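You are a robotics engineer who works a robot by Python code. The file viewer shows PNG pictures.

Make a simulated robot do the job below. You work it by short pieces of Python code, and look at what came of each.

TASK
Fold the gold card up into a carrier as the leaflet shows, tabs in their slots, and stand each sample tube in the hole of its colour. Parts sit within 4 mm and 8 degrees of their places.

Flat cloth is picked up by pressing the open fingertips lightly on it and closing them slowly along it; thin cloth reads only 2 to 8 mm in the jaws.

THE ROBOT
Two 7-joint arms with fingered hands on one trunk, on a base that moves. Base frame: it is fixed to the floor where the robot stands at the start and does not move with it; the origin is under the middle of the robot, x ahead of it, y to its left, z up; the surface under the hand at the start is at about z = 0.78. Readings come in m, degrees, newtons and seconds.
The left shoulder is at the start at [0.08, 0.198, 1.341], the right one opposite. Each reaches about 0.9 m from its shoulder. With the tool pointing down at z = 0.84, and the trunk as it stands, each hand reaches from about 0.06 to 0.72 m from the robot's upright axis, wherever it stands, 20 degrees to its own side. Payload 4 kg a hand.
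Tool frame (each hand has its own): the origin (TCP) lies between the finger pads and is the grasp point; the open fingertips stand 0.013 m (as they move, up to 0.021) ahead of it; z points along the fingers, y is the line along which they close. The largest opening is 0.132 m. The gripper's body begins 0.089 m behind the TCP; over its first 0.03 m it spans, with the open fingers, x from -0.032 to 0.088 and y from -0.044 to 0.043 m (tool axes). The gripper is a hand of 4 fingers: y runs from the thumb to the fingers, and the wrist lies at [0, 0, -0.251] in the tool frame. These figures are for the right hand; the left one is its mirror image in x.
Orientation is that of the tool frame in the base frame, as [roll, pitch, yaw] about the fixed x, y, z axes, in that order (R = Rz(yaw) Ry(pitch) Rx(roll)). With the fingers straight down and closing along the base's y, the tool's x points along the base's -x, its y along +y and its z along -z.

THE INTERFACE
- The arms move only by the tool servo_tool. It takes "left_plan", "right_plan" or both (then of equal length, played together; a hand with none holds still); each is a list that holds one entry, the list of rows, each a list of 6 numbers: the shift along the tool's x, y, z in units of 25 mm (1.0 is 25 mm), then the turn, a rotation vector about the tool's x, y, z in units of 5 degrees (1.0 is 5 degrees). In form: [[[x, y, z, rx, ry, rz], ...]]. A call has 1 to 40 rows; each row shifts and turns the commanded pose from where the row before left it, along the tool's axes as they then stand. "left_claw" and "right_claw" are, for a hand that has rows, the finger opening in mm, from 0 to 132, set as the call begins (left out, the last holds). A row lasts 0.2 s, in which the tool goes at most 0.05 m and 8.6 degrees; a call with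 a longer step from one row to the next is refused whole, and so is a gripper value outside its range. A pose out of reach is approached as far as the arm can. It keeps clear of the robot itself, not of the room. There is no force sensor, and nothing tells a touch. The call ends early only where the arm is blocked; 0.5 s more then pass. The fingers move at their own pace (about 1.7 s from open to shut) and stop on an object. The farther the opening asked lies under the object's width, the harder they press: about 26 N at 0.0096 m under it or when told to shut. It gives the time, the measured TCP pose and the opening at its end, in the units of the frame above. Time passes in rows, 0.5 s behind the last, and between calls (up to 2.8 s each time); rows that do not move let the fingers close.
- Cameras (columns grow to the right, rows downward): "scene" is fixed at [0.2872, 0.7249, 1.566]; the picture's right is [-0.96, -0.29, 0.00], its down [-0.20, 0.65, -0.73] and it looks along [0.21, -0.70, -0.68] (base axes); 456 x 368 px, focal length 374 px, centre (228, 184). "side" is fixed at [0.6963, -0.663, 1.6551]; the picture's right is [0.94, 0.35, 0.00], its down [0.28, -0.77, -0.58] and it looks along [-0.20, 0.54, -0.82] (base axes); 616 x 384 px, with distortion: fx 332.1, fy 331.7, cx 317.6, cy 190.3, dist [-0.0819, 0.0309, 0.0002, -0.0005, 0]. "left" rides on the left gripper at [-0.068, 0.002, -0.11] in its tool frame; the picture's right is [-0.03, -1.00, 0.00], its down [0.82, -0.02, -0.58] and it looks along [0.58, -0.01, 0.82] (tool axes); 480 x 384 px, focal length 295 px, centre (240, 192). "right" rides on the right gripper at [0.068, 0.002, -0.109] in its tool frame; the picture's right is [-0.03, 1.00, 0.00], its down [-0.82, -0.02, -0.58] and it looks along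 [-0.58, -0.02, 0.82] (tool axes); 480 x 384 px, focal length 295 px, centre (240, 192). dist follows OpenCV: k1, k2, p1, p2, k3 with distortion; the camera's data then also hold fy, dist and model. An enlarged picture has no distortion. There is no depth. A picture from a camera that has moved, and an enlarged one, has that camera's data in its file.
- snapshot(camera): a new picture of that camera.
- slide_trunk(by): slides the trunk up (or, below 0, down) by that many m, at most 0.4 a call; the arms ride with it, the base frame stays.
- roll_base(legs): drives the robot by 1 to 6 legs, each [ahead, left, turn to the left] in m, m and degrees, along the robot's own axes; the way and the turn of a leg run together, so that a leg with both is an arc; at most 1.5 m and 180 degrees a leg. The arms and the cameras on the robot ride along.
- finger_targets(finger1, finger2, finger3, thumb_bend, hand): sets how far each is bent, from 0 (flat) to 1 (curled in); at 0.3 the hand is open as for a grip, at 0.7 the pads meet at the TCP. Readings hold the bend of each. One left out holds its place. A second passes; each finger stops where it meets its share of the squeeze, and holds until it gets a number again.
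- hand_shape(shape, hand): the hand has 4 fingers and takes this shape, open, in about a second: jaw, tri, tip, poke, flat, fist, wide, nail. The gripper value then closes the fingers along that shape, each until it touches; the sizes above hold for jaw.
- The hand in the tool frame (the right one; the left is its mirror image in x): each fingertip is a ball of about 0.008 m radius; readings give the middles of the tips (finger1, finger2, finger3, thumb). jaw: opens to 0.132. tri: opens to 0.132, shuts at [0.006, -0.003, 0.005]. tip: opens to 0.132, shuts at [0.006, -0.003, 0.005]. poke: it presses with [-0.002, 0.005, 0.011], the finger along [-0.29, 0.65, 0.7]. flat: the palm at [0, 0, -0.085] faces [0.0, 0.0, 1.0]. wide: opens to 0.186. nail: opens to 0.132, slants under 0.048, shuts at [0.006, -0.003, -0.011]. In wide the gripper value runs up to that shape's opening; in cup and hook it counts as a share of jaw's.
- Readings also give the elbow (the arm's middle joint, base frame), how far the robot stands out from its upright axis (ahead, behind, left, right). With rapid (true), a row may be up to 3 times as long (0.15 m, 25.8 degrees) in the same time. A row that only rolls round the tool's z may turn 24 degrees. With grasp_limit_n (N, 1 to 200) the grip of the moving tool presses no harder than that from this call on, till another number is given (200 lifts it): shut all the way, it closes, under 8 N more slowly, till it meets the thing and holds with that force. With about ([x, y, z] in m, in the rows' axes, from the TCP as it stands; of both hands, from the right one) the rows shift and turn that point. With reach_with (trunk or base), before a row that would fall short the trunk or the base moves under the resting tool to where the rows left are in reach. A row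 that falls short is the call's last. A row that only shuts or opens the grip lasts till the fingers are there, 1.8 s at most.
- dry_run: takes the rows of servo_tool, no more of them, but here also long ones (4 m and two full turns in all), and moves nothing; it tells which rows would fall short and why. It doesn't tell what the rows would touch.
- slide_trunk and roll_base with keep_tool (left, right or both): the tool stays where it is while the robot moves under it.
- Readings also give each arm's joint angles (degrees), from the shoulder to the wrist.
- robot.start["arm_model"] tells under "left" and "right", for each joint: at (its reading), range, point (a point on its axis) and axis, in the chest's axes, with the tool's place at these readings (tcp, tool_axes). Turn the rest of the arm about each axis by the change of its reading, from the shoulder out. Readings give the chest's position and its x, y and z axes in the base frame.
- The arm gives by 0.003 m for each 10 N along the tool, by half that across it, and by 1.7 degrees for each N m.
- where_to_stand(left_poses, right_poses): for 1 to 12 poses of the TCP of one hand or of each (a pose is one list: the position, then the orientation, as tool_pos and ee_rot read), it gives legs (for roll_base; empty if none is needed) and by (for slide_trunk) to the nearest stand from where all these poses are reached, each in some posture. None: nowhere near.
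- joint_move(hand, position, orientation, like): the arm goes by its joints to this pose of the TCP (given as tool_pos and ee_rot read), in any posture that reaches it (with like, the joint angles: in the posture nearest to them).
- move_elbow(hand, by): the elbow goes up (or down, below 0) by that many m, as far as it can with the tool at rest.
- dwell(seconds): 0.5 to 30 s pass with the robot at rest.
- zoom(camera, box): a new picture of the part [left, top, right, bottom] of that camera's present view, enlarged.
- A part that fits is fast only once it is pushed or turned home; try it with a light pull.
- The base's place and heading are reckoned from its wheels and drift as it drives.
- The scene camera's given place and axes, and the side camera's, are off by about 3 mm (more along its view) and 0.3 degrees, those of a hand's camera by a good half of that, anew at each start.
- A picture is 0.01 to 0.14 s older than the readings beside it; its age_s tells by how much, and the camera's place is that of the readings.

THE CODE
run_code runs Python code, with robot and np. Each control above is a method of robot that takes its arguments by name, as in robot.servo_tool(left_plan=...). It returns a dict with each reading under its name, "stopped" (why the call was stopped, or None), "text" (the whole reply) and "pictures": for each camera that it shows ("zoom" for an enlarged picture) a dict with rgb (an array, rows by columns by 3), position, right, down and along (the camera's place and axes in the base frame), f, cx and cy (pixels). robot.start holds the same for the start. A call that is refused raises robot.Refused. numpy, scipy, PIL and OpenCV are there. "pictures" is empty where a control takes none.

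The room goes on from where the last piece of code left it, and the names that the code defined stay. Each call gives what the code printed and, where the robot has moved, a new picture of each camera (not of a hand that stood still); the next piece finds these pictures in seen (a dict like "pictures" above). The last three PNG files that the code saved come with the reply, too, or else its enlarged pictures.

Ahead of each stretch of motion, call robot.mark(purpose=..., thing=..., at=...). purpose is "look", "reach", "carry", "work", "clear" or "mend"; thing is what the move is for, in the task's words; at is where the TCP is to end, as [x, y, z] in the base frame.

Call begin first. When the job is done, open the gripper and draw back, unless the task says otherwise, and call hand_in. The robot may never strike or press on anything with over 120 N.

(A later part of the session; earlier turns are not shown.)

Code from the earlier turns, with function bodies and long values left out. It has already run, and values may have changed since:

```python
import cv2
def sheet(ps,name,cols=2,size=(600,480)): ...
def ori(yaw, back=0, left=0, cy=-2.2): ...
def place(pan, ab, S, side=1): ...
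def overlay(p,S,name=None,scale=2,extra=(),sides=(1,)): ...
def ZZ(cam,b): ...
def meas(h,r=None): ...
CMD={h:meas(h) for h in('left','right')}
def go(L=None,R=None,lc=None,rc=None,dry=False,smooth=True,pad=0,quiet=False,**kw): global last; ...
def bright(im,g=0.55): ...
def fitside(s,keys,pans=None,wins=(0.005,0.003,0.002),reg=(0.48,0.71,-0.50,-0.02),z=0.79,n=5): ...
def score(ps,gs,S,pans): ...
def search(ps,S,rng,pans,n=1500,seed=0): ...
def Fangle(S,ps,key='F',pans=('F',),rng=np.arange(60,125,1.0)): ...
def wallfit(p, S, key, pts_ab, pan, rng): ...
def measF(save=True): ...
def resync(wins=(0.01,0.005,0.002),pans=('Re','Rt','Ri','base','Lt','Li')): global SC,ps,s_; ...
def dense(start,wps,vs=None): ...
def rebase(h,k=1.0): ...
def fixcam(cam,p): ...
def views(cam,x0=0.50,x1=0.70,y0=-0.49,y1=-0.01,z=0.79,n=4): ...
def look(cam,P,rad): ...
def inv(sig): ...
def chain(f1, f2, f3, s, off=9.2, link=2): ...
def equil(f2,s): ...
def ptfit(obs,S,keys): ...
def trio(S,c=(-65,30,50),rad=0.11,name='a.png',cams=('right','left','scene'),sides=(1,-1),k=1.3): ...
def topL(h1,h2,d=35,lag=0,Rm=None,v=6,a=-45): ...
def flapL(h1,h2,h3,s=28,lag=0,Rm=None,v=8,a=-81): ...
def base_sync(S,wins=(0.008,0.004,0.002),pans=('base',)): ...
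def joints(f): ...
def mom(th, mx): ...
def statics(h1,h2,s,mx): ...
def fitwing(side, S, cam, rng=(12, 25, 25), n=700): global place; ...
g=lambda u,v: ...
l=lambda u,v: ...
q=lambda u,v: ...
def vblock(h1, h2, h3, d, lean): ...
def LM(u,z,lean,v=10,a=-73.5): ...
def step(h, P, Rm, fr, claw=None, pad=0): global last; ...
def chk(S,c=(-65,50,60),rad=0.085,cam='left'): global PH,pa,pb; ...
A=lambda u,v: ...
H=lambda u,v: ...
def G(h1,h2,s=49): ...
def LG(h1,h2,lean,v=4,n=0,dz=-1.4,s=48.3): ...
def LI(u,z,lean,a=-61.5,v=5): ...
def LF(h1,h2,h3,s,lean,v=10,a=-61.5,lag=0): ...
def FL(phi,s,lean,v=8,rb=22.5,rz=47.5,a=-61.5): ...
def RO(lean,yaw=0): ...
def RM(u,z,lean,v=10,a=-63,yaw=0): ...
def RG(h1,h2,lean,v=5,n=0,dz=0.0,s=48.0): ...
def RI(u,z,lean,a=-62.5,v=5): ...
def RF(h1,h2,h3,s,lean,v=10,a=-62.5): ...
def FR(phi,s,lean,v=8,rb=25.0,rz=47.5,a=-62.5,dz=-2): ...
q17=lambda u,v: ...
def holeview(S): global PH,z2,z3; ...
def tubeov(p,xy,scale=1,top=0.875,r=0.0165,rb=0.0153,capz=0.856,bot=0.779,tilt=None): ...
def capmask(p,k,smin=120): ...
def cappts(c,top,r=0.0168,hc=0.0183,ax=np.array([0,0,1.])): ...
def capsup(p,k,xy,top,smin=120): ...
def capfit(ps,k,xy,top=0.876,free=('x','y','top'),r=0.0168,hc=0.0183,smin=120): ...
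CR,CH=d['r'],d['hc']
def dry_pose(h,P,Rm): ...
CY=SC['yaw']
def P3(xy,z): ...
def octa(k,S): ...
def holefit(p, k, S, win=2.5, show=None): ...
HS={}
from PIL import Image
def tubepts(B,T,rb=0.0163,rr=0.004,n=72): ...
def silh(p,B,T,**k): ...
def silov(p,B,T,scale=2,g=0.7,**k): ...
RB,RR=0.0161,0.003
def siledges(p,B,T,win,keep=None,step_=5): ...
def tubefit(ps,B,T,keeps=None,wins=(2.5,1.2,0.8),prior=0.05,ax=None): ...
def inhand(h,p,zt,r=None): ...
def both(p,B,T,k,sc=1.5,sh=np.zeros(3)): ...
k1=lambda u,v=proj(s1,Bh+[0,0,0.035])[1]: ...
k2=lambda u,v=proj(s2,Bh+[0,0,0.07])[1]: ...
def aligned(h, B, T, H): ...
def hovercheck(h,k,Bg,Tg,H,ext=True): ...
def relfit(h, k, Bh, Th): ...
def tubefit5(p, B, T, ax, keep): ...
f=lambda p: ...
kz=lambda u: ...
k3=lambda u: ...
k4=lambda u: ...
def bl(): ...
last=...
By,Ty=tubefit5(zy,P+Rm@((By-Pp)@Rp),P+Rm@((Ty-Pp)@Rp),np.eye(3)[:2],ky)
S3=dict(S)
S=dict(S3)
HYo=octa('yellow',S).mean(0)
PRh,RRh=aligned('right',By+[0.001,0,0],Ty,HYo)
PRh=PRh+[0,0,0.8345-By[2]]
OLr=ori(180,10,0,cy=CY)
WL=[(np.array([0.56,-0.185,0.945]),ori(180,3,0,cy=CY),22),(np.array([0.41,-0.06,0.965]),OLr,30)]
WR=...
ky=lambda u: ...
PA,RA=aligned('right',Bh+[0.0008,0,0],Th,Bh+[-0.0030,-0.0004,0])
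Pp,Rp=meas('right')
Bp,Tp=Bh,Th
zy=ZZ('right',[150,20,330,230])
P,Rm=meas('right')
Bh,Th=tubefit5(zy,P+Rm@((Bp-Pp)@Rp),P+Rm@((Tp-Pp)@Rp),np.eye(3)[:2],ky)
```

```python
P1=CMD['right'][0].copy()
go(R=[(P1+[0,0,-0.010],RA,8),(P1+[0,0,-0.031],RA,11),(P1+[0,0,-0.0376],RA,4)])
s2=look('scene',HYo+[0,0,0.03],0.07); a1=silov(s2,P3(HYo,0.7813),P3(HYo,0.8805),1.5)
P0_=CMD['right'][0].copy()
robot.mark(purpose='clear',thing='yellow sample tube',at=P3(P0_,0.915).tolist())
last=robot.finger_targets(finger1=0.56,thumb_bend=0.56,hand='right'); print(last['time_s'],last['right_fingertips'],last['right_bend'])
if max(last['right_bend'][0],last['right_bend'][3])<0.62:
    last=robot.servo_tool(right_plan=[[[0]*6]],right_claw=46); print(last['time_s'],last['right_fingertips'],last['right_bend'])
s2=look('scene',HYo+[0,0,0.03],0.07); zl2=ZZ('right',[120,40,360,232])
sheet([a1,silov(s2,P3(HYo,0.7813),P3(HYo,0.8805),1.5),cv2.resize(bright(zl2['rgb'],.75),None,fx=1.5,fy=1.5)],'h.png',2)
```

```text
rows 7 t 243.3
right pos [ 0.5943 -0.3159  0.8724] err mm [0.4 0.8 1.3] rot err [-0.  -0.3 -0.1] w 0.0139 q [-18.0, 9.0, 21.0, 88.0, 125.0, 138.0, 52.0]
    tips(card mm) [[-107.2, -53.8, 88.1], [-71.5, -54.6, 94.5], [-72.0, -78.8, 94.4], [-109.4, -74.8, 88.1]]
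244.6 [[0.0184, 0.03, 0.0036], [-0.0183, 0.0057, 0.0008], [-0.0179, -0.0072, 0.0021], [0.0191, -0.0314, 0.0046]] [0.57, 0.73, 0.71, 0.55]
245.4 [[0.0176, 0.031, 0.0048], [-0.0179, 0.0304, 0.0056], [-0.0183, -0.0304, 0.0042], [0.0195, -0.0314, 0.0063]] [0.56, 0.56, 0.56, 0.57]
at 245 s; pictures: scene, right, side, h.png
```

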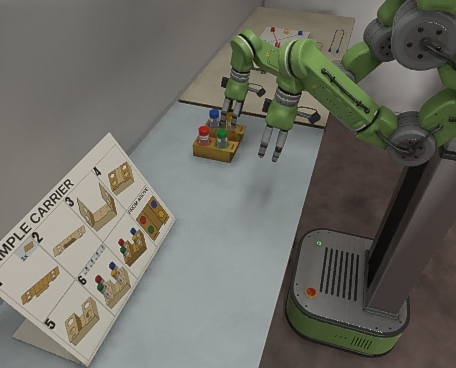

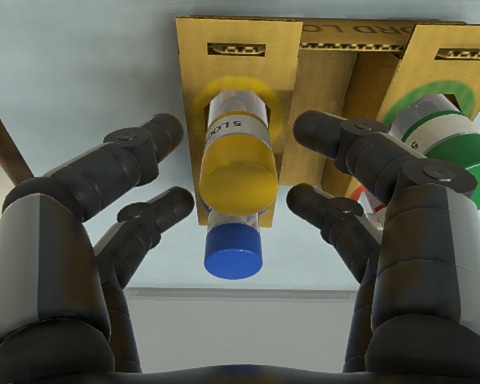

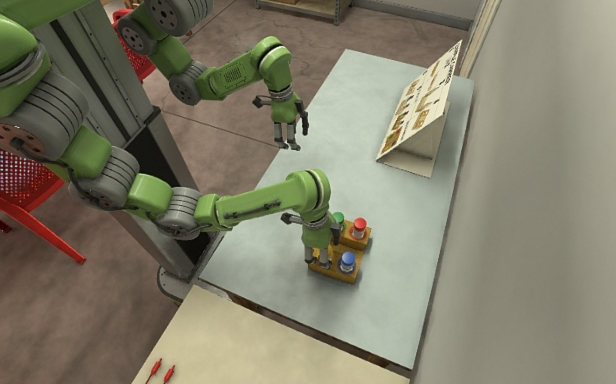

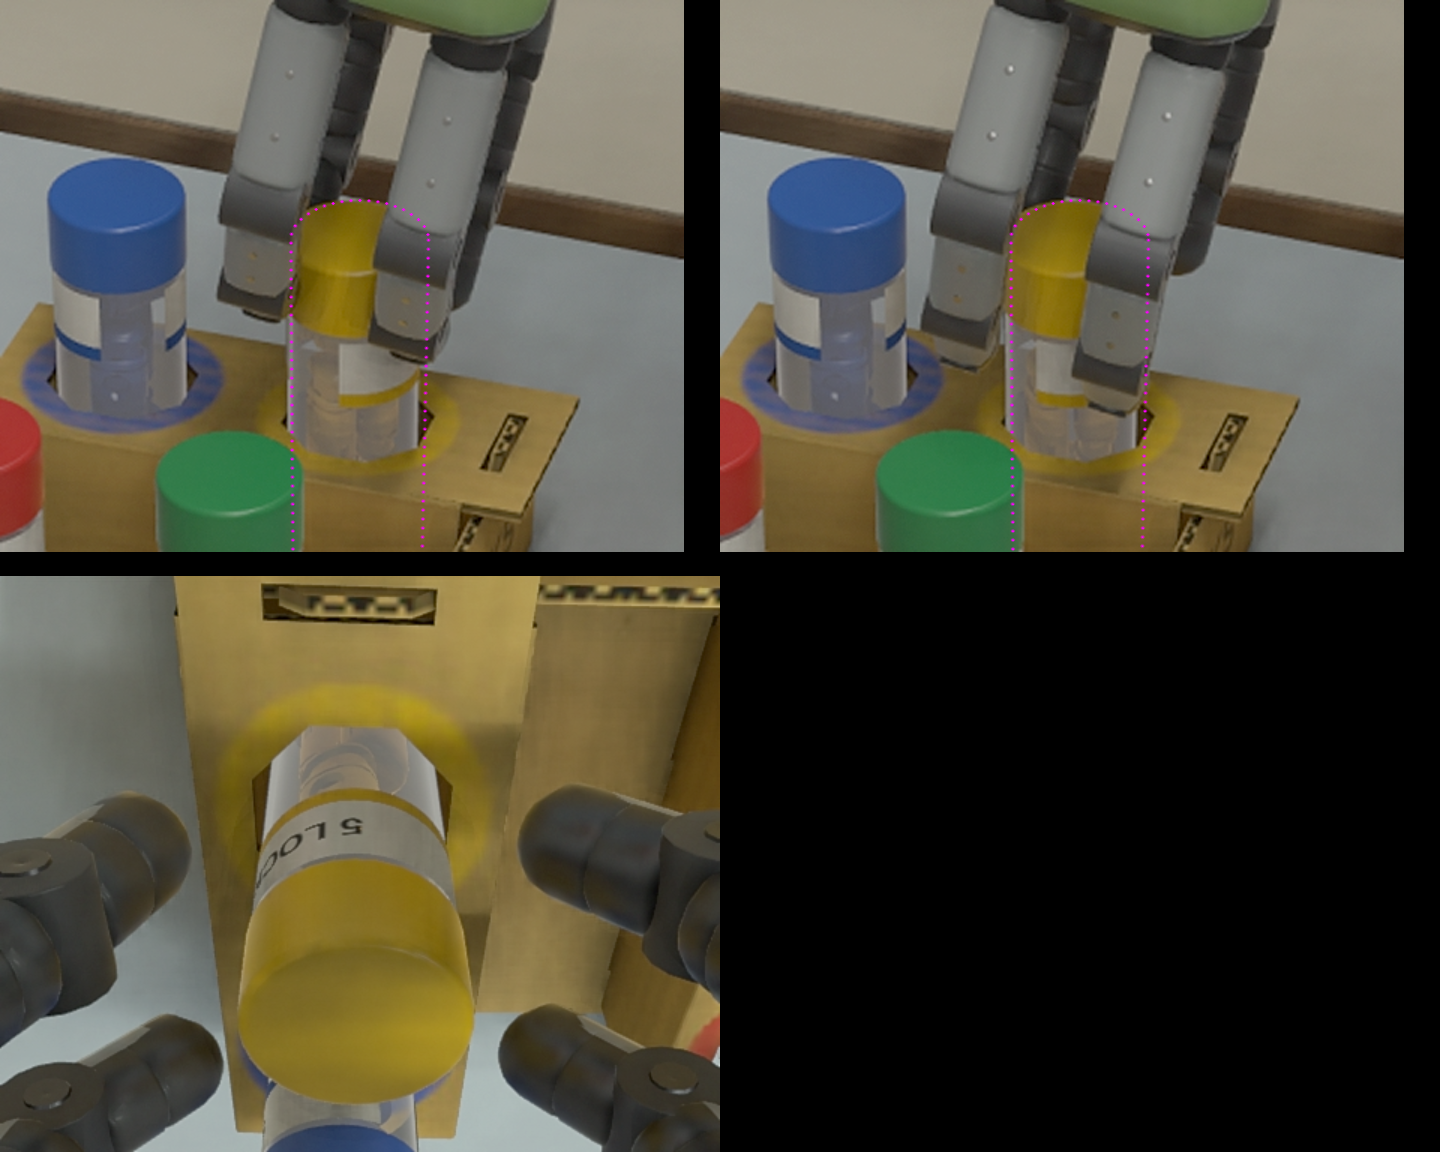

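```python
P0_,Rq=CMD['right']; PE=np.array([0.46,-0.285,0.965]); OE=ori(0,10,0,cy=CY)
robot.mark(purpose='clear',thing='carrier with the four sample tubes',at=PE.tolist())
go(R=[(P0_+[-0.006,0,0.04],Rq,18),(np.array([0.55,-0.308,0.945]),OE,30),(PE,OE,32)],rc=100)
c=np.array([0.62,-0.265,0.83]); s1=look('side',c,0.105); s2=look('scene',c,0.115); zr=ZZ('right',[110,70,390,294])
f=lambda p:cv2.resize(bright(p['rgb'],0.75),None,fx=1.5,fy=1.5,interpolation=cv2.INTER_CUBIC)
sheet([f(s1),f(s2),f(zr)],'g.png',2)
```

```text
rows 9 t 247.7
right pos [ 0.461  -0.282   0.9652] err mm [1.  3.  0.2] rot err [ 0.1 -0.2 -0.1] w 0.0988 q [-31.0, -29.0, 69.0, 87.0, 99.0, 165.0, 41.0]
    tips(card mm) [[-235.9, 36.7, 178.9], [-200.1, 35.5, 186.5], [-203.4, -81.6, 185.6], [-240.0, -79.5, 178.5]]
at 248 s; pictures: scene, right, side, g.png
```

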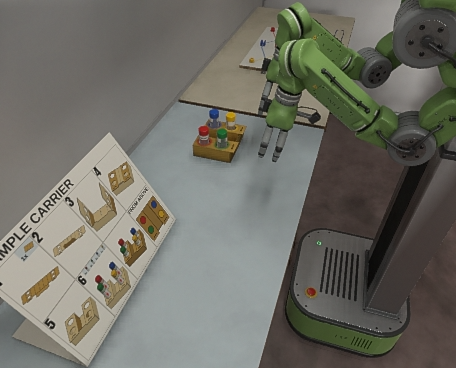

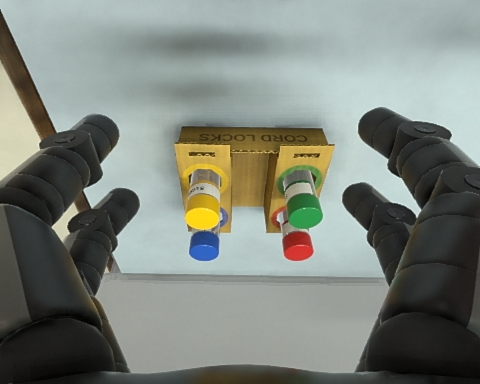

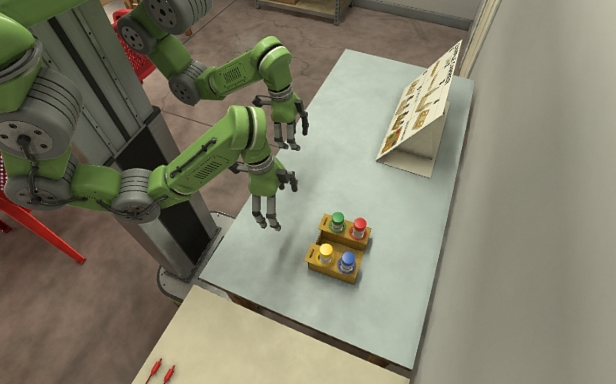

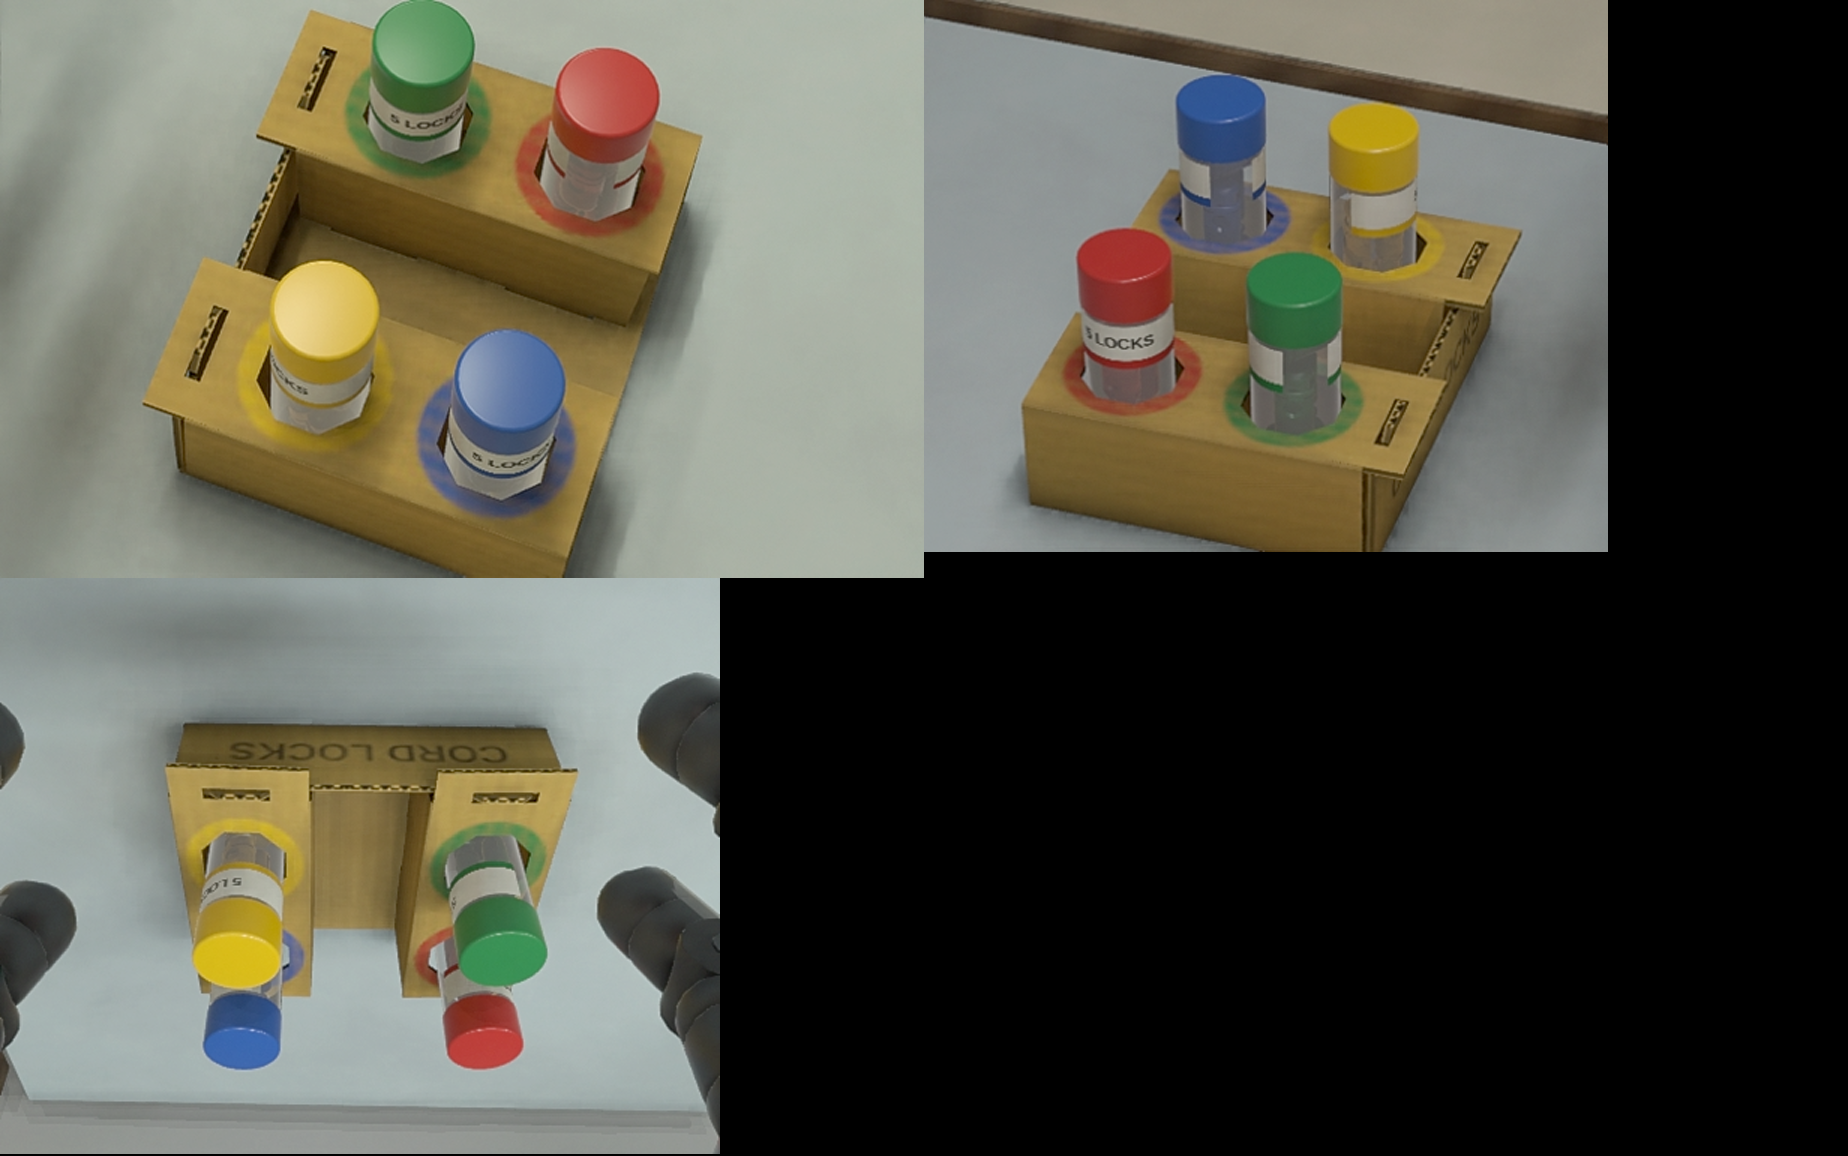

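```python
obs=[(s1,'Rt',(-143.1,-124.1),-1,144/1.5,402/1.5),(s1,'Rt',(-143.1,-178.6),-1,204/1.5,258/1.5),(s1,'Lt',(-143.1,178.6),-1,258/1.5,133/1.5),(s1,'Lt',(-143.1,124.1),-1,311/1.5,10/1.5),(s1,'Lt',(0,124.1),-1,702/1.5,136/1.5),(s1,'Lt',(0,178.6),-1,657/1.5,273/1.5),
     (s2,'Rt',(-143.1,-124.1),-1,(1522-924)/1.5,231/1.5),(s2,'Rt',(0,-124.1),-1,(1170-924)/1.5,170/1.5),(s2,'Lt',(0,124.1),-1,(1023-924)/1.5,404/1.5),(s2,'Lt',(-143.1,124.1),-1,(1405-924)/1.5,473/1.5)]
SF=ptfit(obs,S,['x','y','yaw'])
for k in HS:
    H=octa(k,SF).mean(0); pp=[look(cam,H+[0,0,0.04],0.035) for cam in('side','scene')]
    d=capfit(pp,k,H[:2],0.8805,r=CR,hc=CH); print('   off the hole mm',((np.array([d['x'],d['y']])-H[:2])*1000).round(1))
zr=ZZ('right',[165,110,345,254])
sheet([bright(overlay(s1,SF,None,1.5,sides=(-1,)),0.7),bright(overlay(s2,SF,None,1.5,sides=(-1,)),0.7),bright(overlay(zr,SF,None,1.5,sides=(-1,)),0.7),f(look('side',place('base',[(-65,24)],SF)[0],0.06))],'g.png',2)
sheet([f(ZZ('scene',[60,140,180,237])),f(ZZ('scene',[50,215,180,320])),f(ZZ('scene',[0,220,110,309])),f(ZZ('scene',[30,270,130,351]))],'h.png',2)
```

```text
{'x': 0.6893, 'y': -0.2656, 'yaw': -0.3239} res [-0.7 -0.  -0.2 -0.2 -0.9  0.7 -0.4 -0.2  0.2  0.   0.8 -1.  -0.  -0.1
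 -0.3 -0.5 -0.3 -1.  -0.6  0.7]
red {'x': 0.6576, 'y': -0.2124, 'top': 0.8809} med 0.1 max 1.3
   off the hole mm [0.4 1.3]
green {'x': 0.5957, 'y': -0.2156, 'top': 0.8811} med 0.22 max 4.1
   off the hole mm [ 0.1 -2.2]
blue {'x': 0.6576, 'y': -0.319, 'top': 0.881} med 0.16 max 5.3
   off the hole mm [ 1.1 -1.7]
yellow {'x': 0.5972, 'y': -0.3173, 'top': 0.8807} med 0.29 max 6.8
   off the hole mm [ 2.2 -0.2]
at 248 s; pictures: g.png, h.png
```

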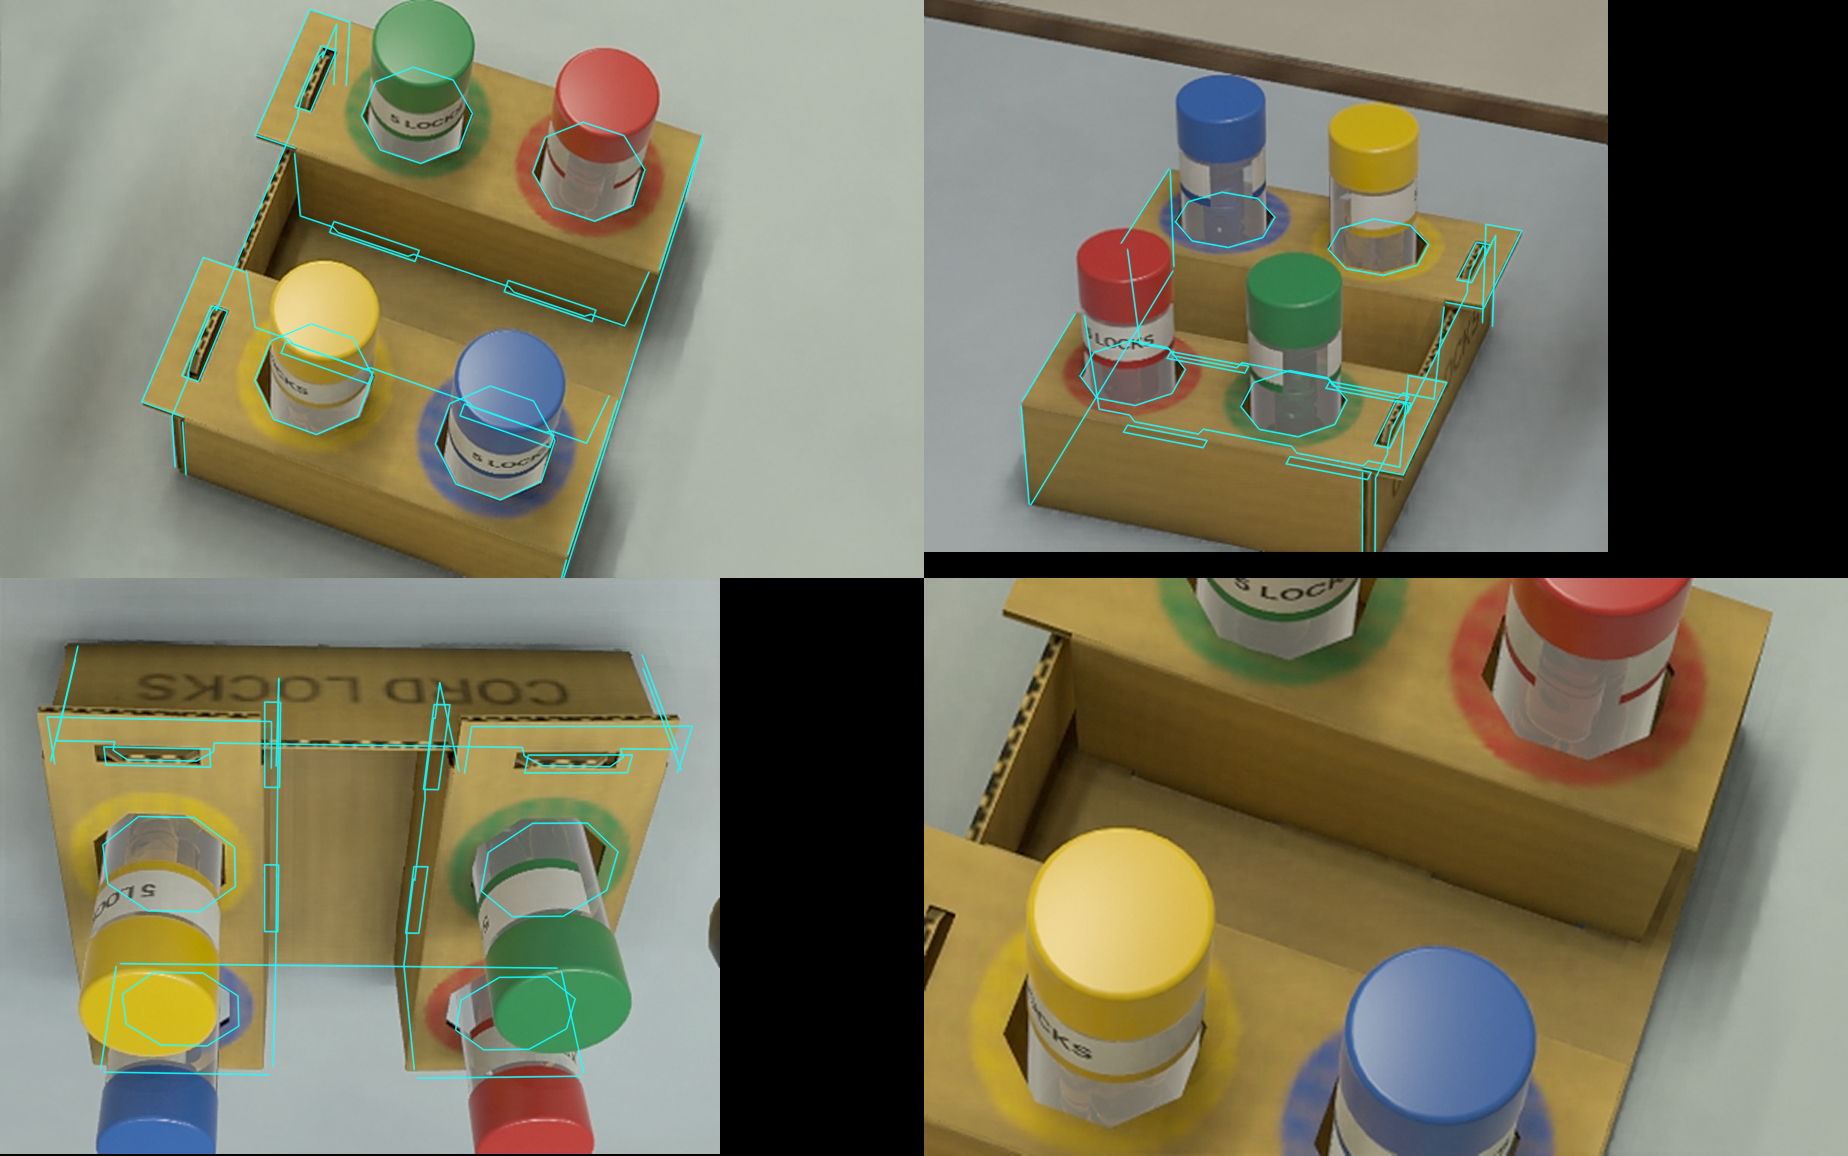

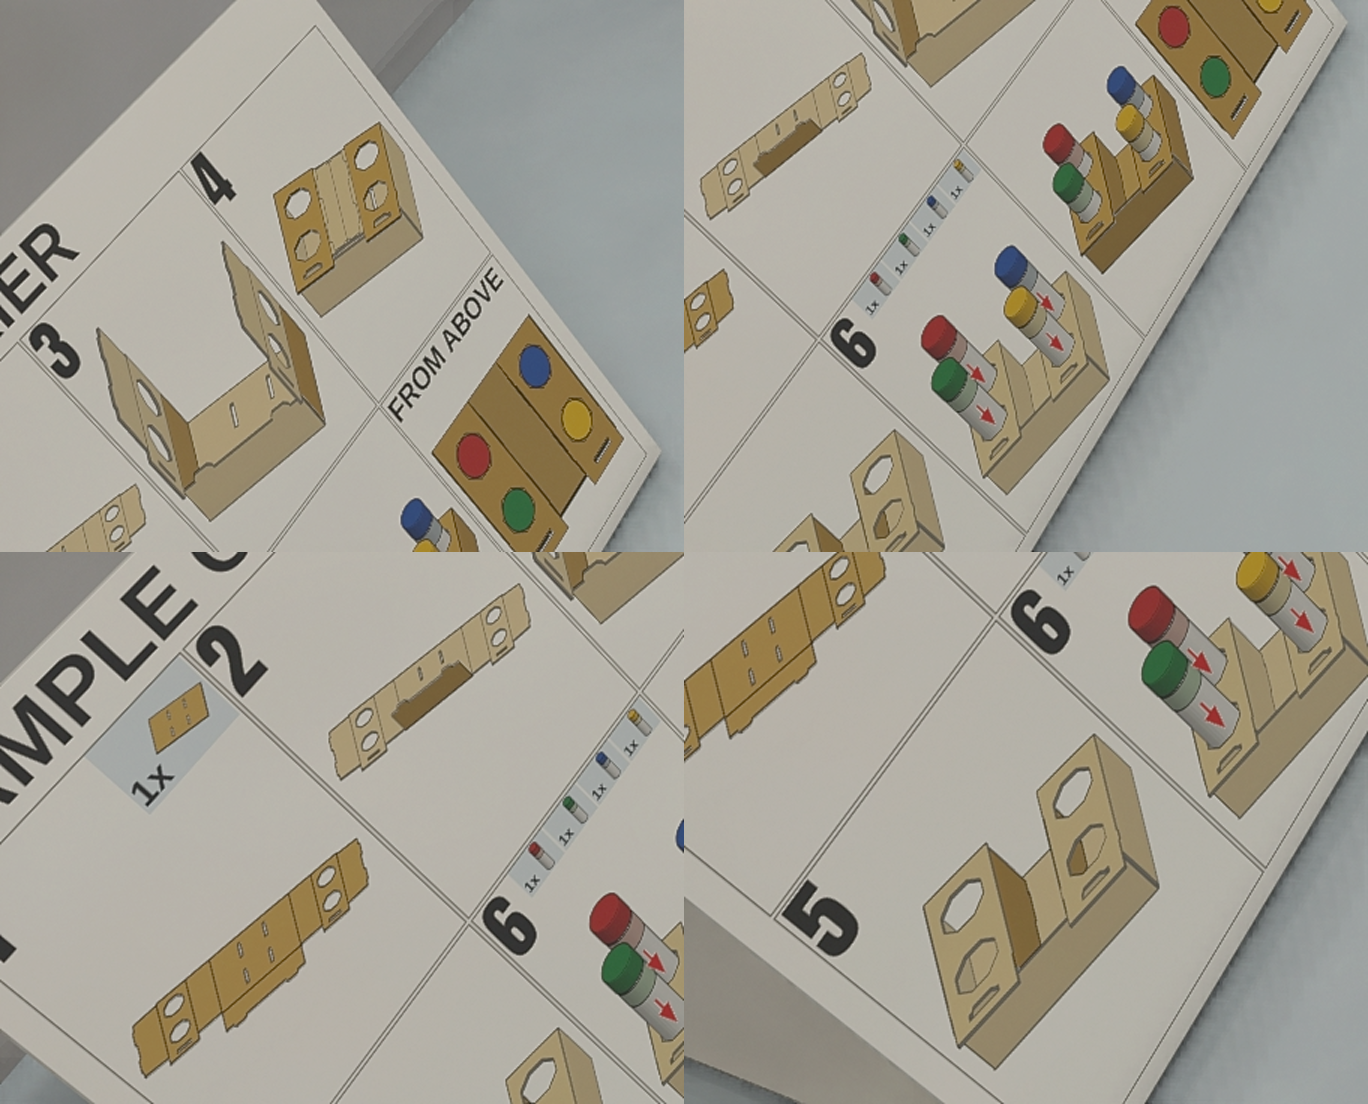

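```python
q=look('scene',place('base',[(-65,-24)],SF)[0]+[0,0,0.01],0.055)
sheet([f(q),bright(overlay(q,SF,None,1.5,sides=(-1,)),0.7),f(ZZ('right',[170,125,250,189])),f(ZZ('right',[260,125,340,189]))],'g.png',2)
print(last['left_width'],last['right_width'])
```

```text
0.0431 0.0988
at 248 s; pictures: g.png
```

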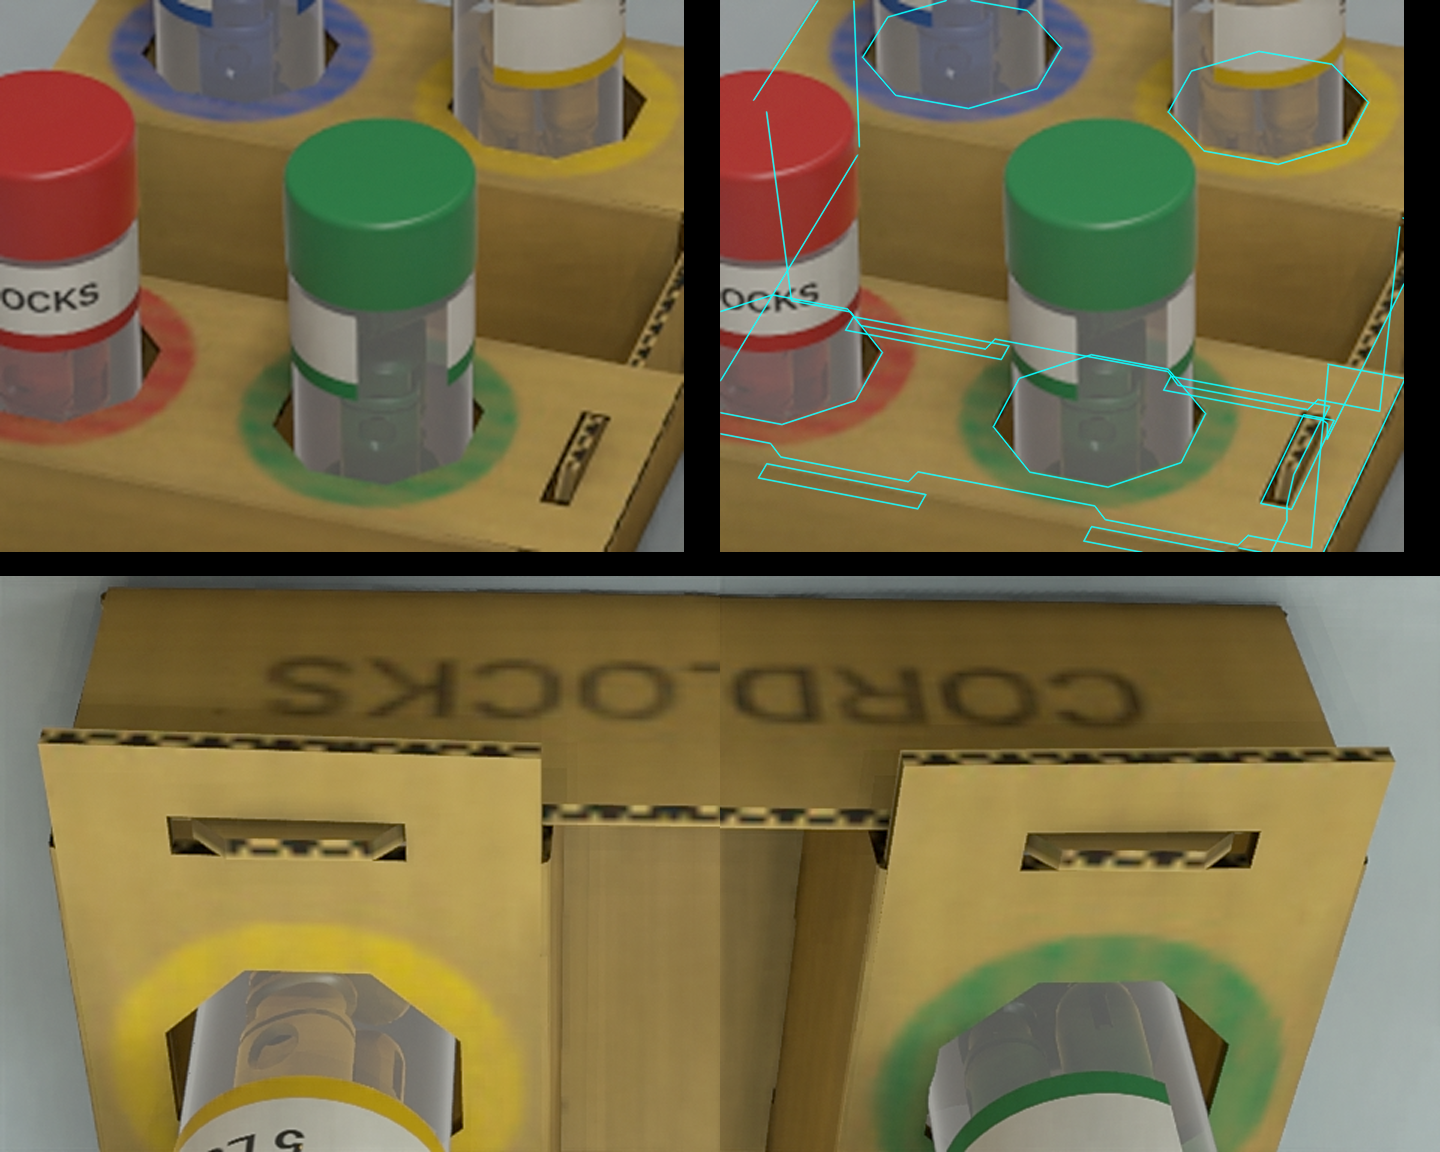

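Request:
hand_in()

```text
Handed in.
```

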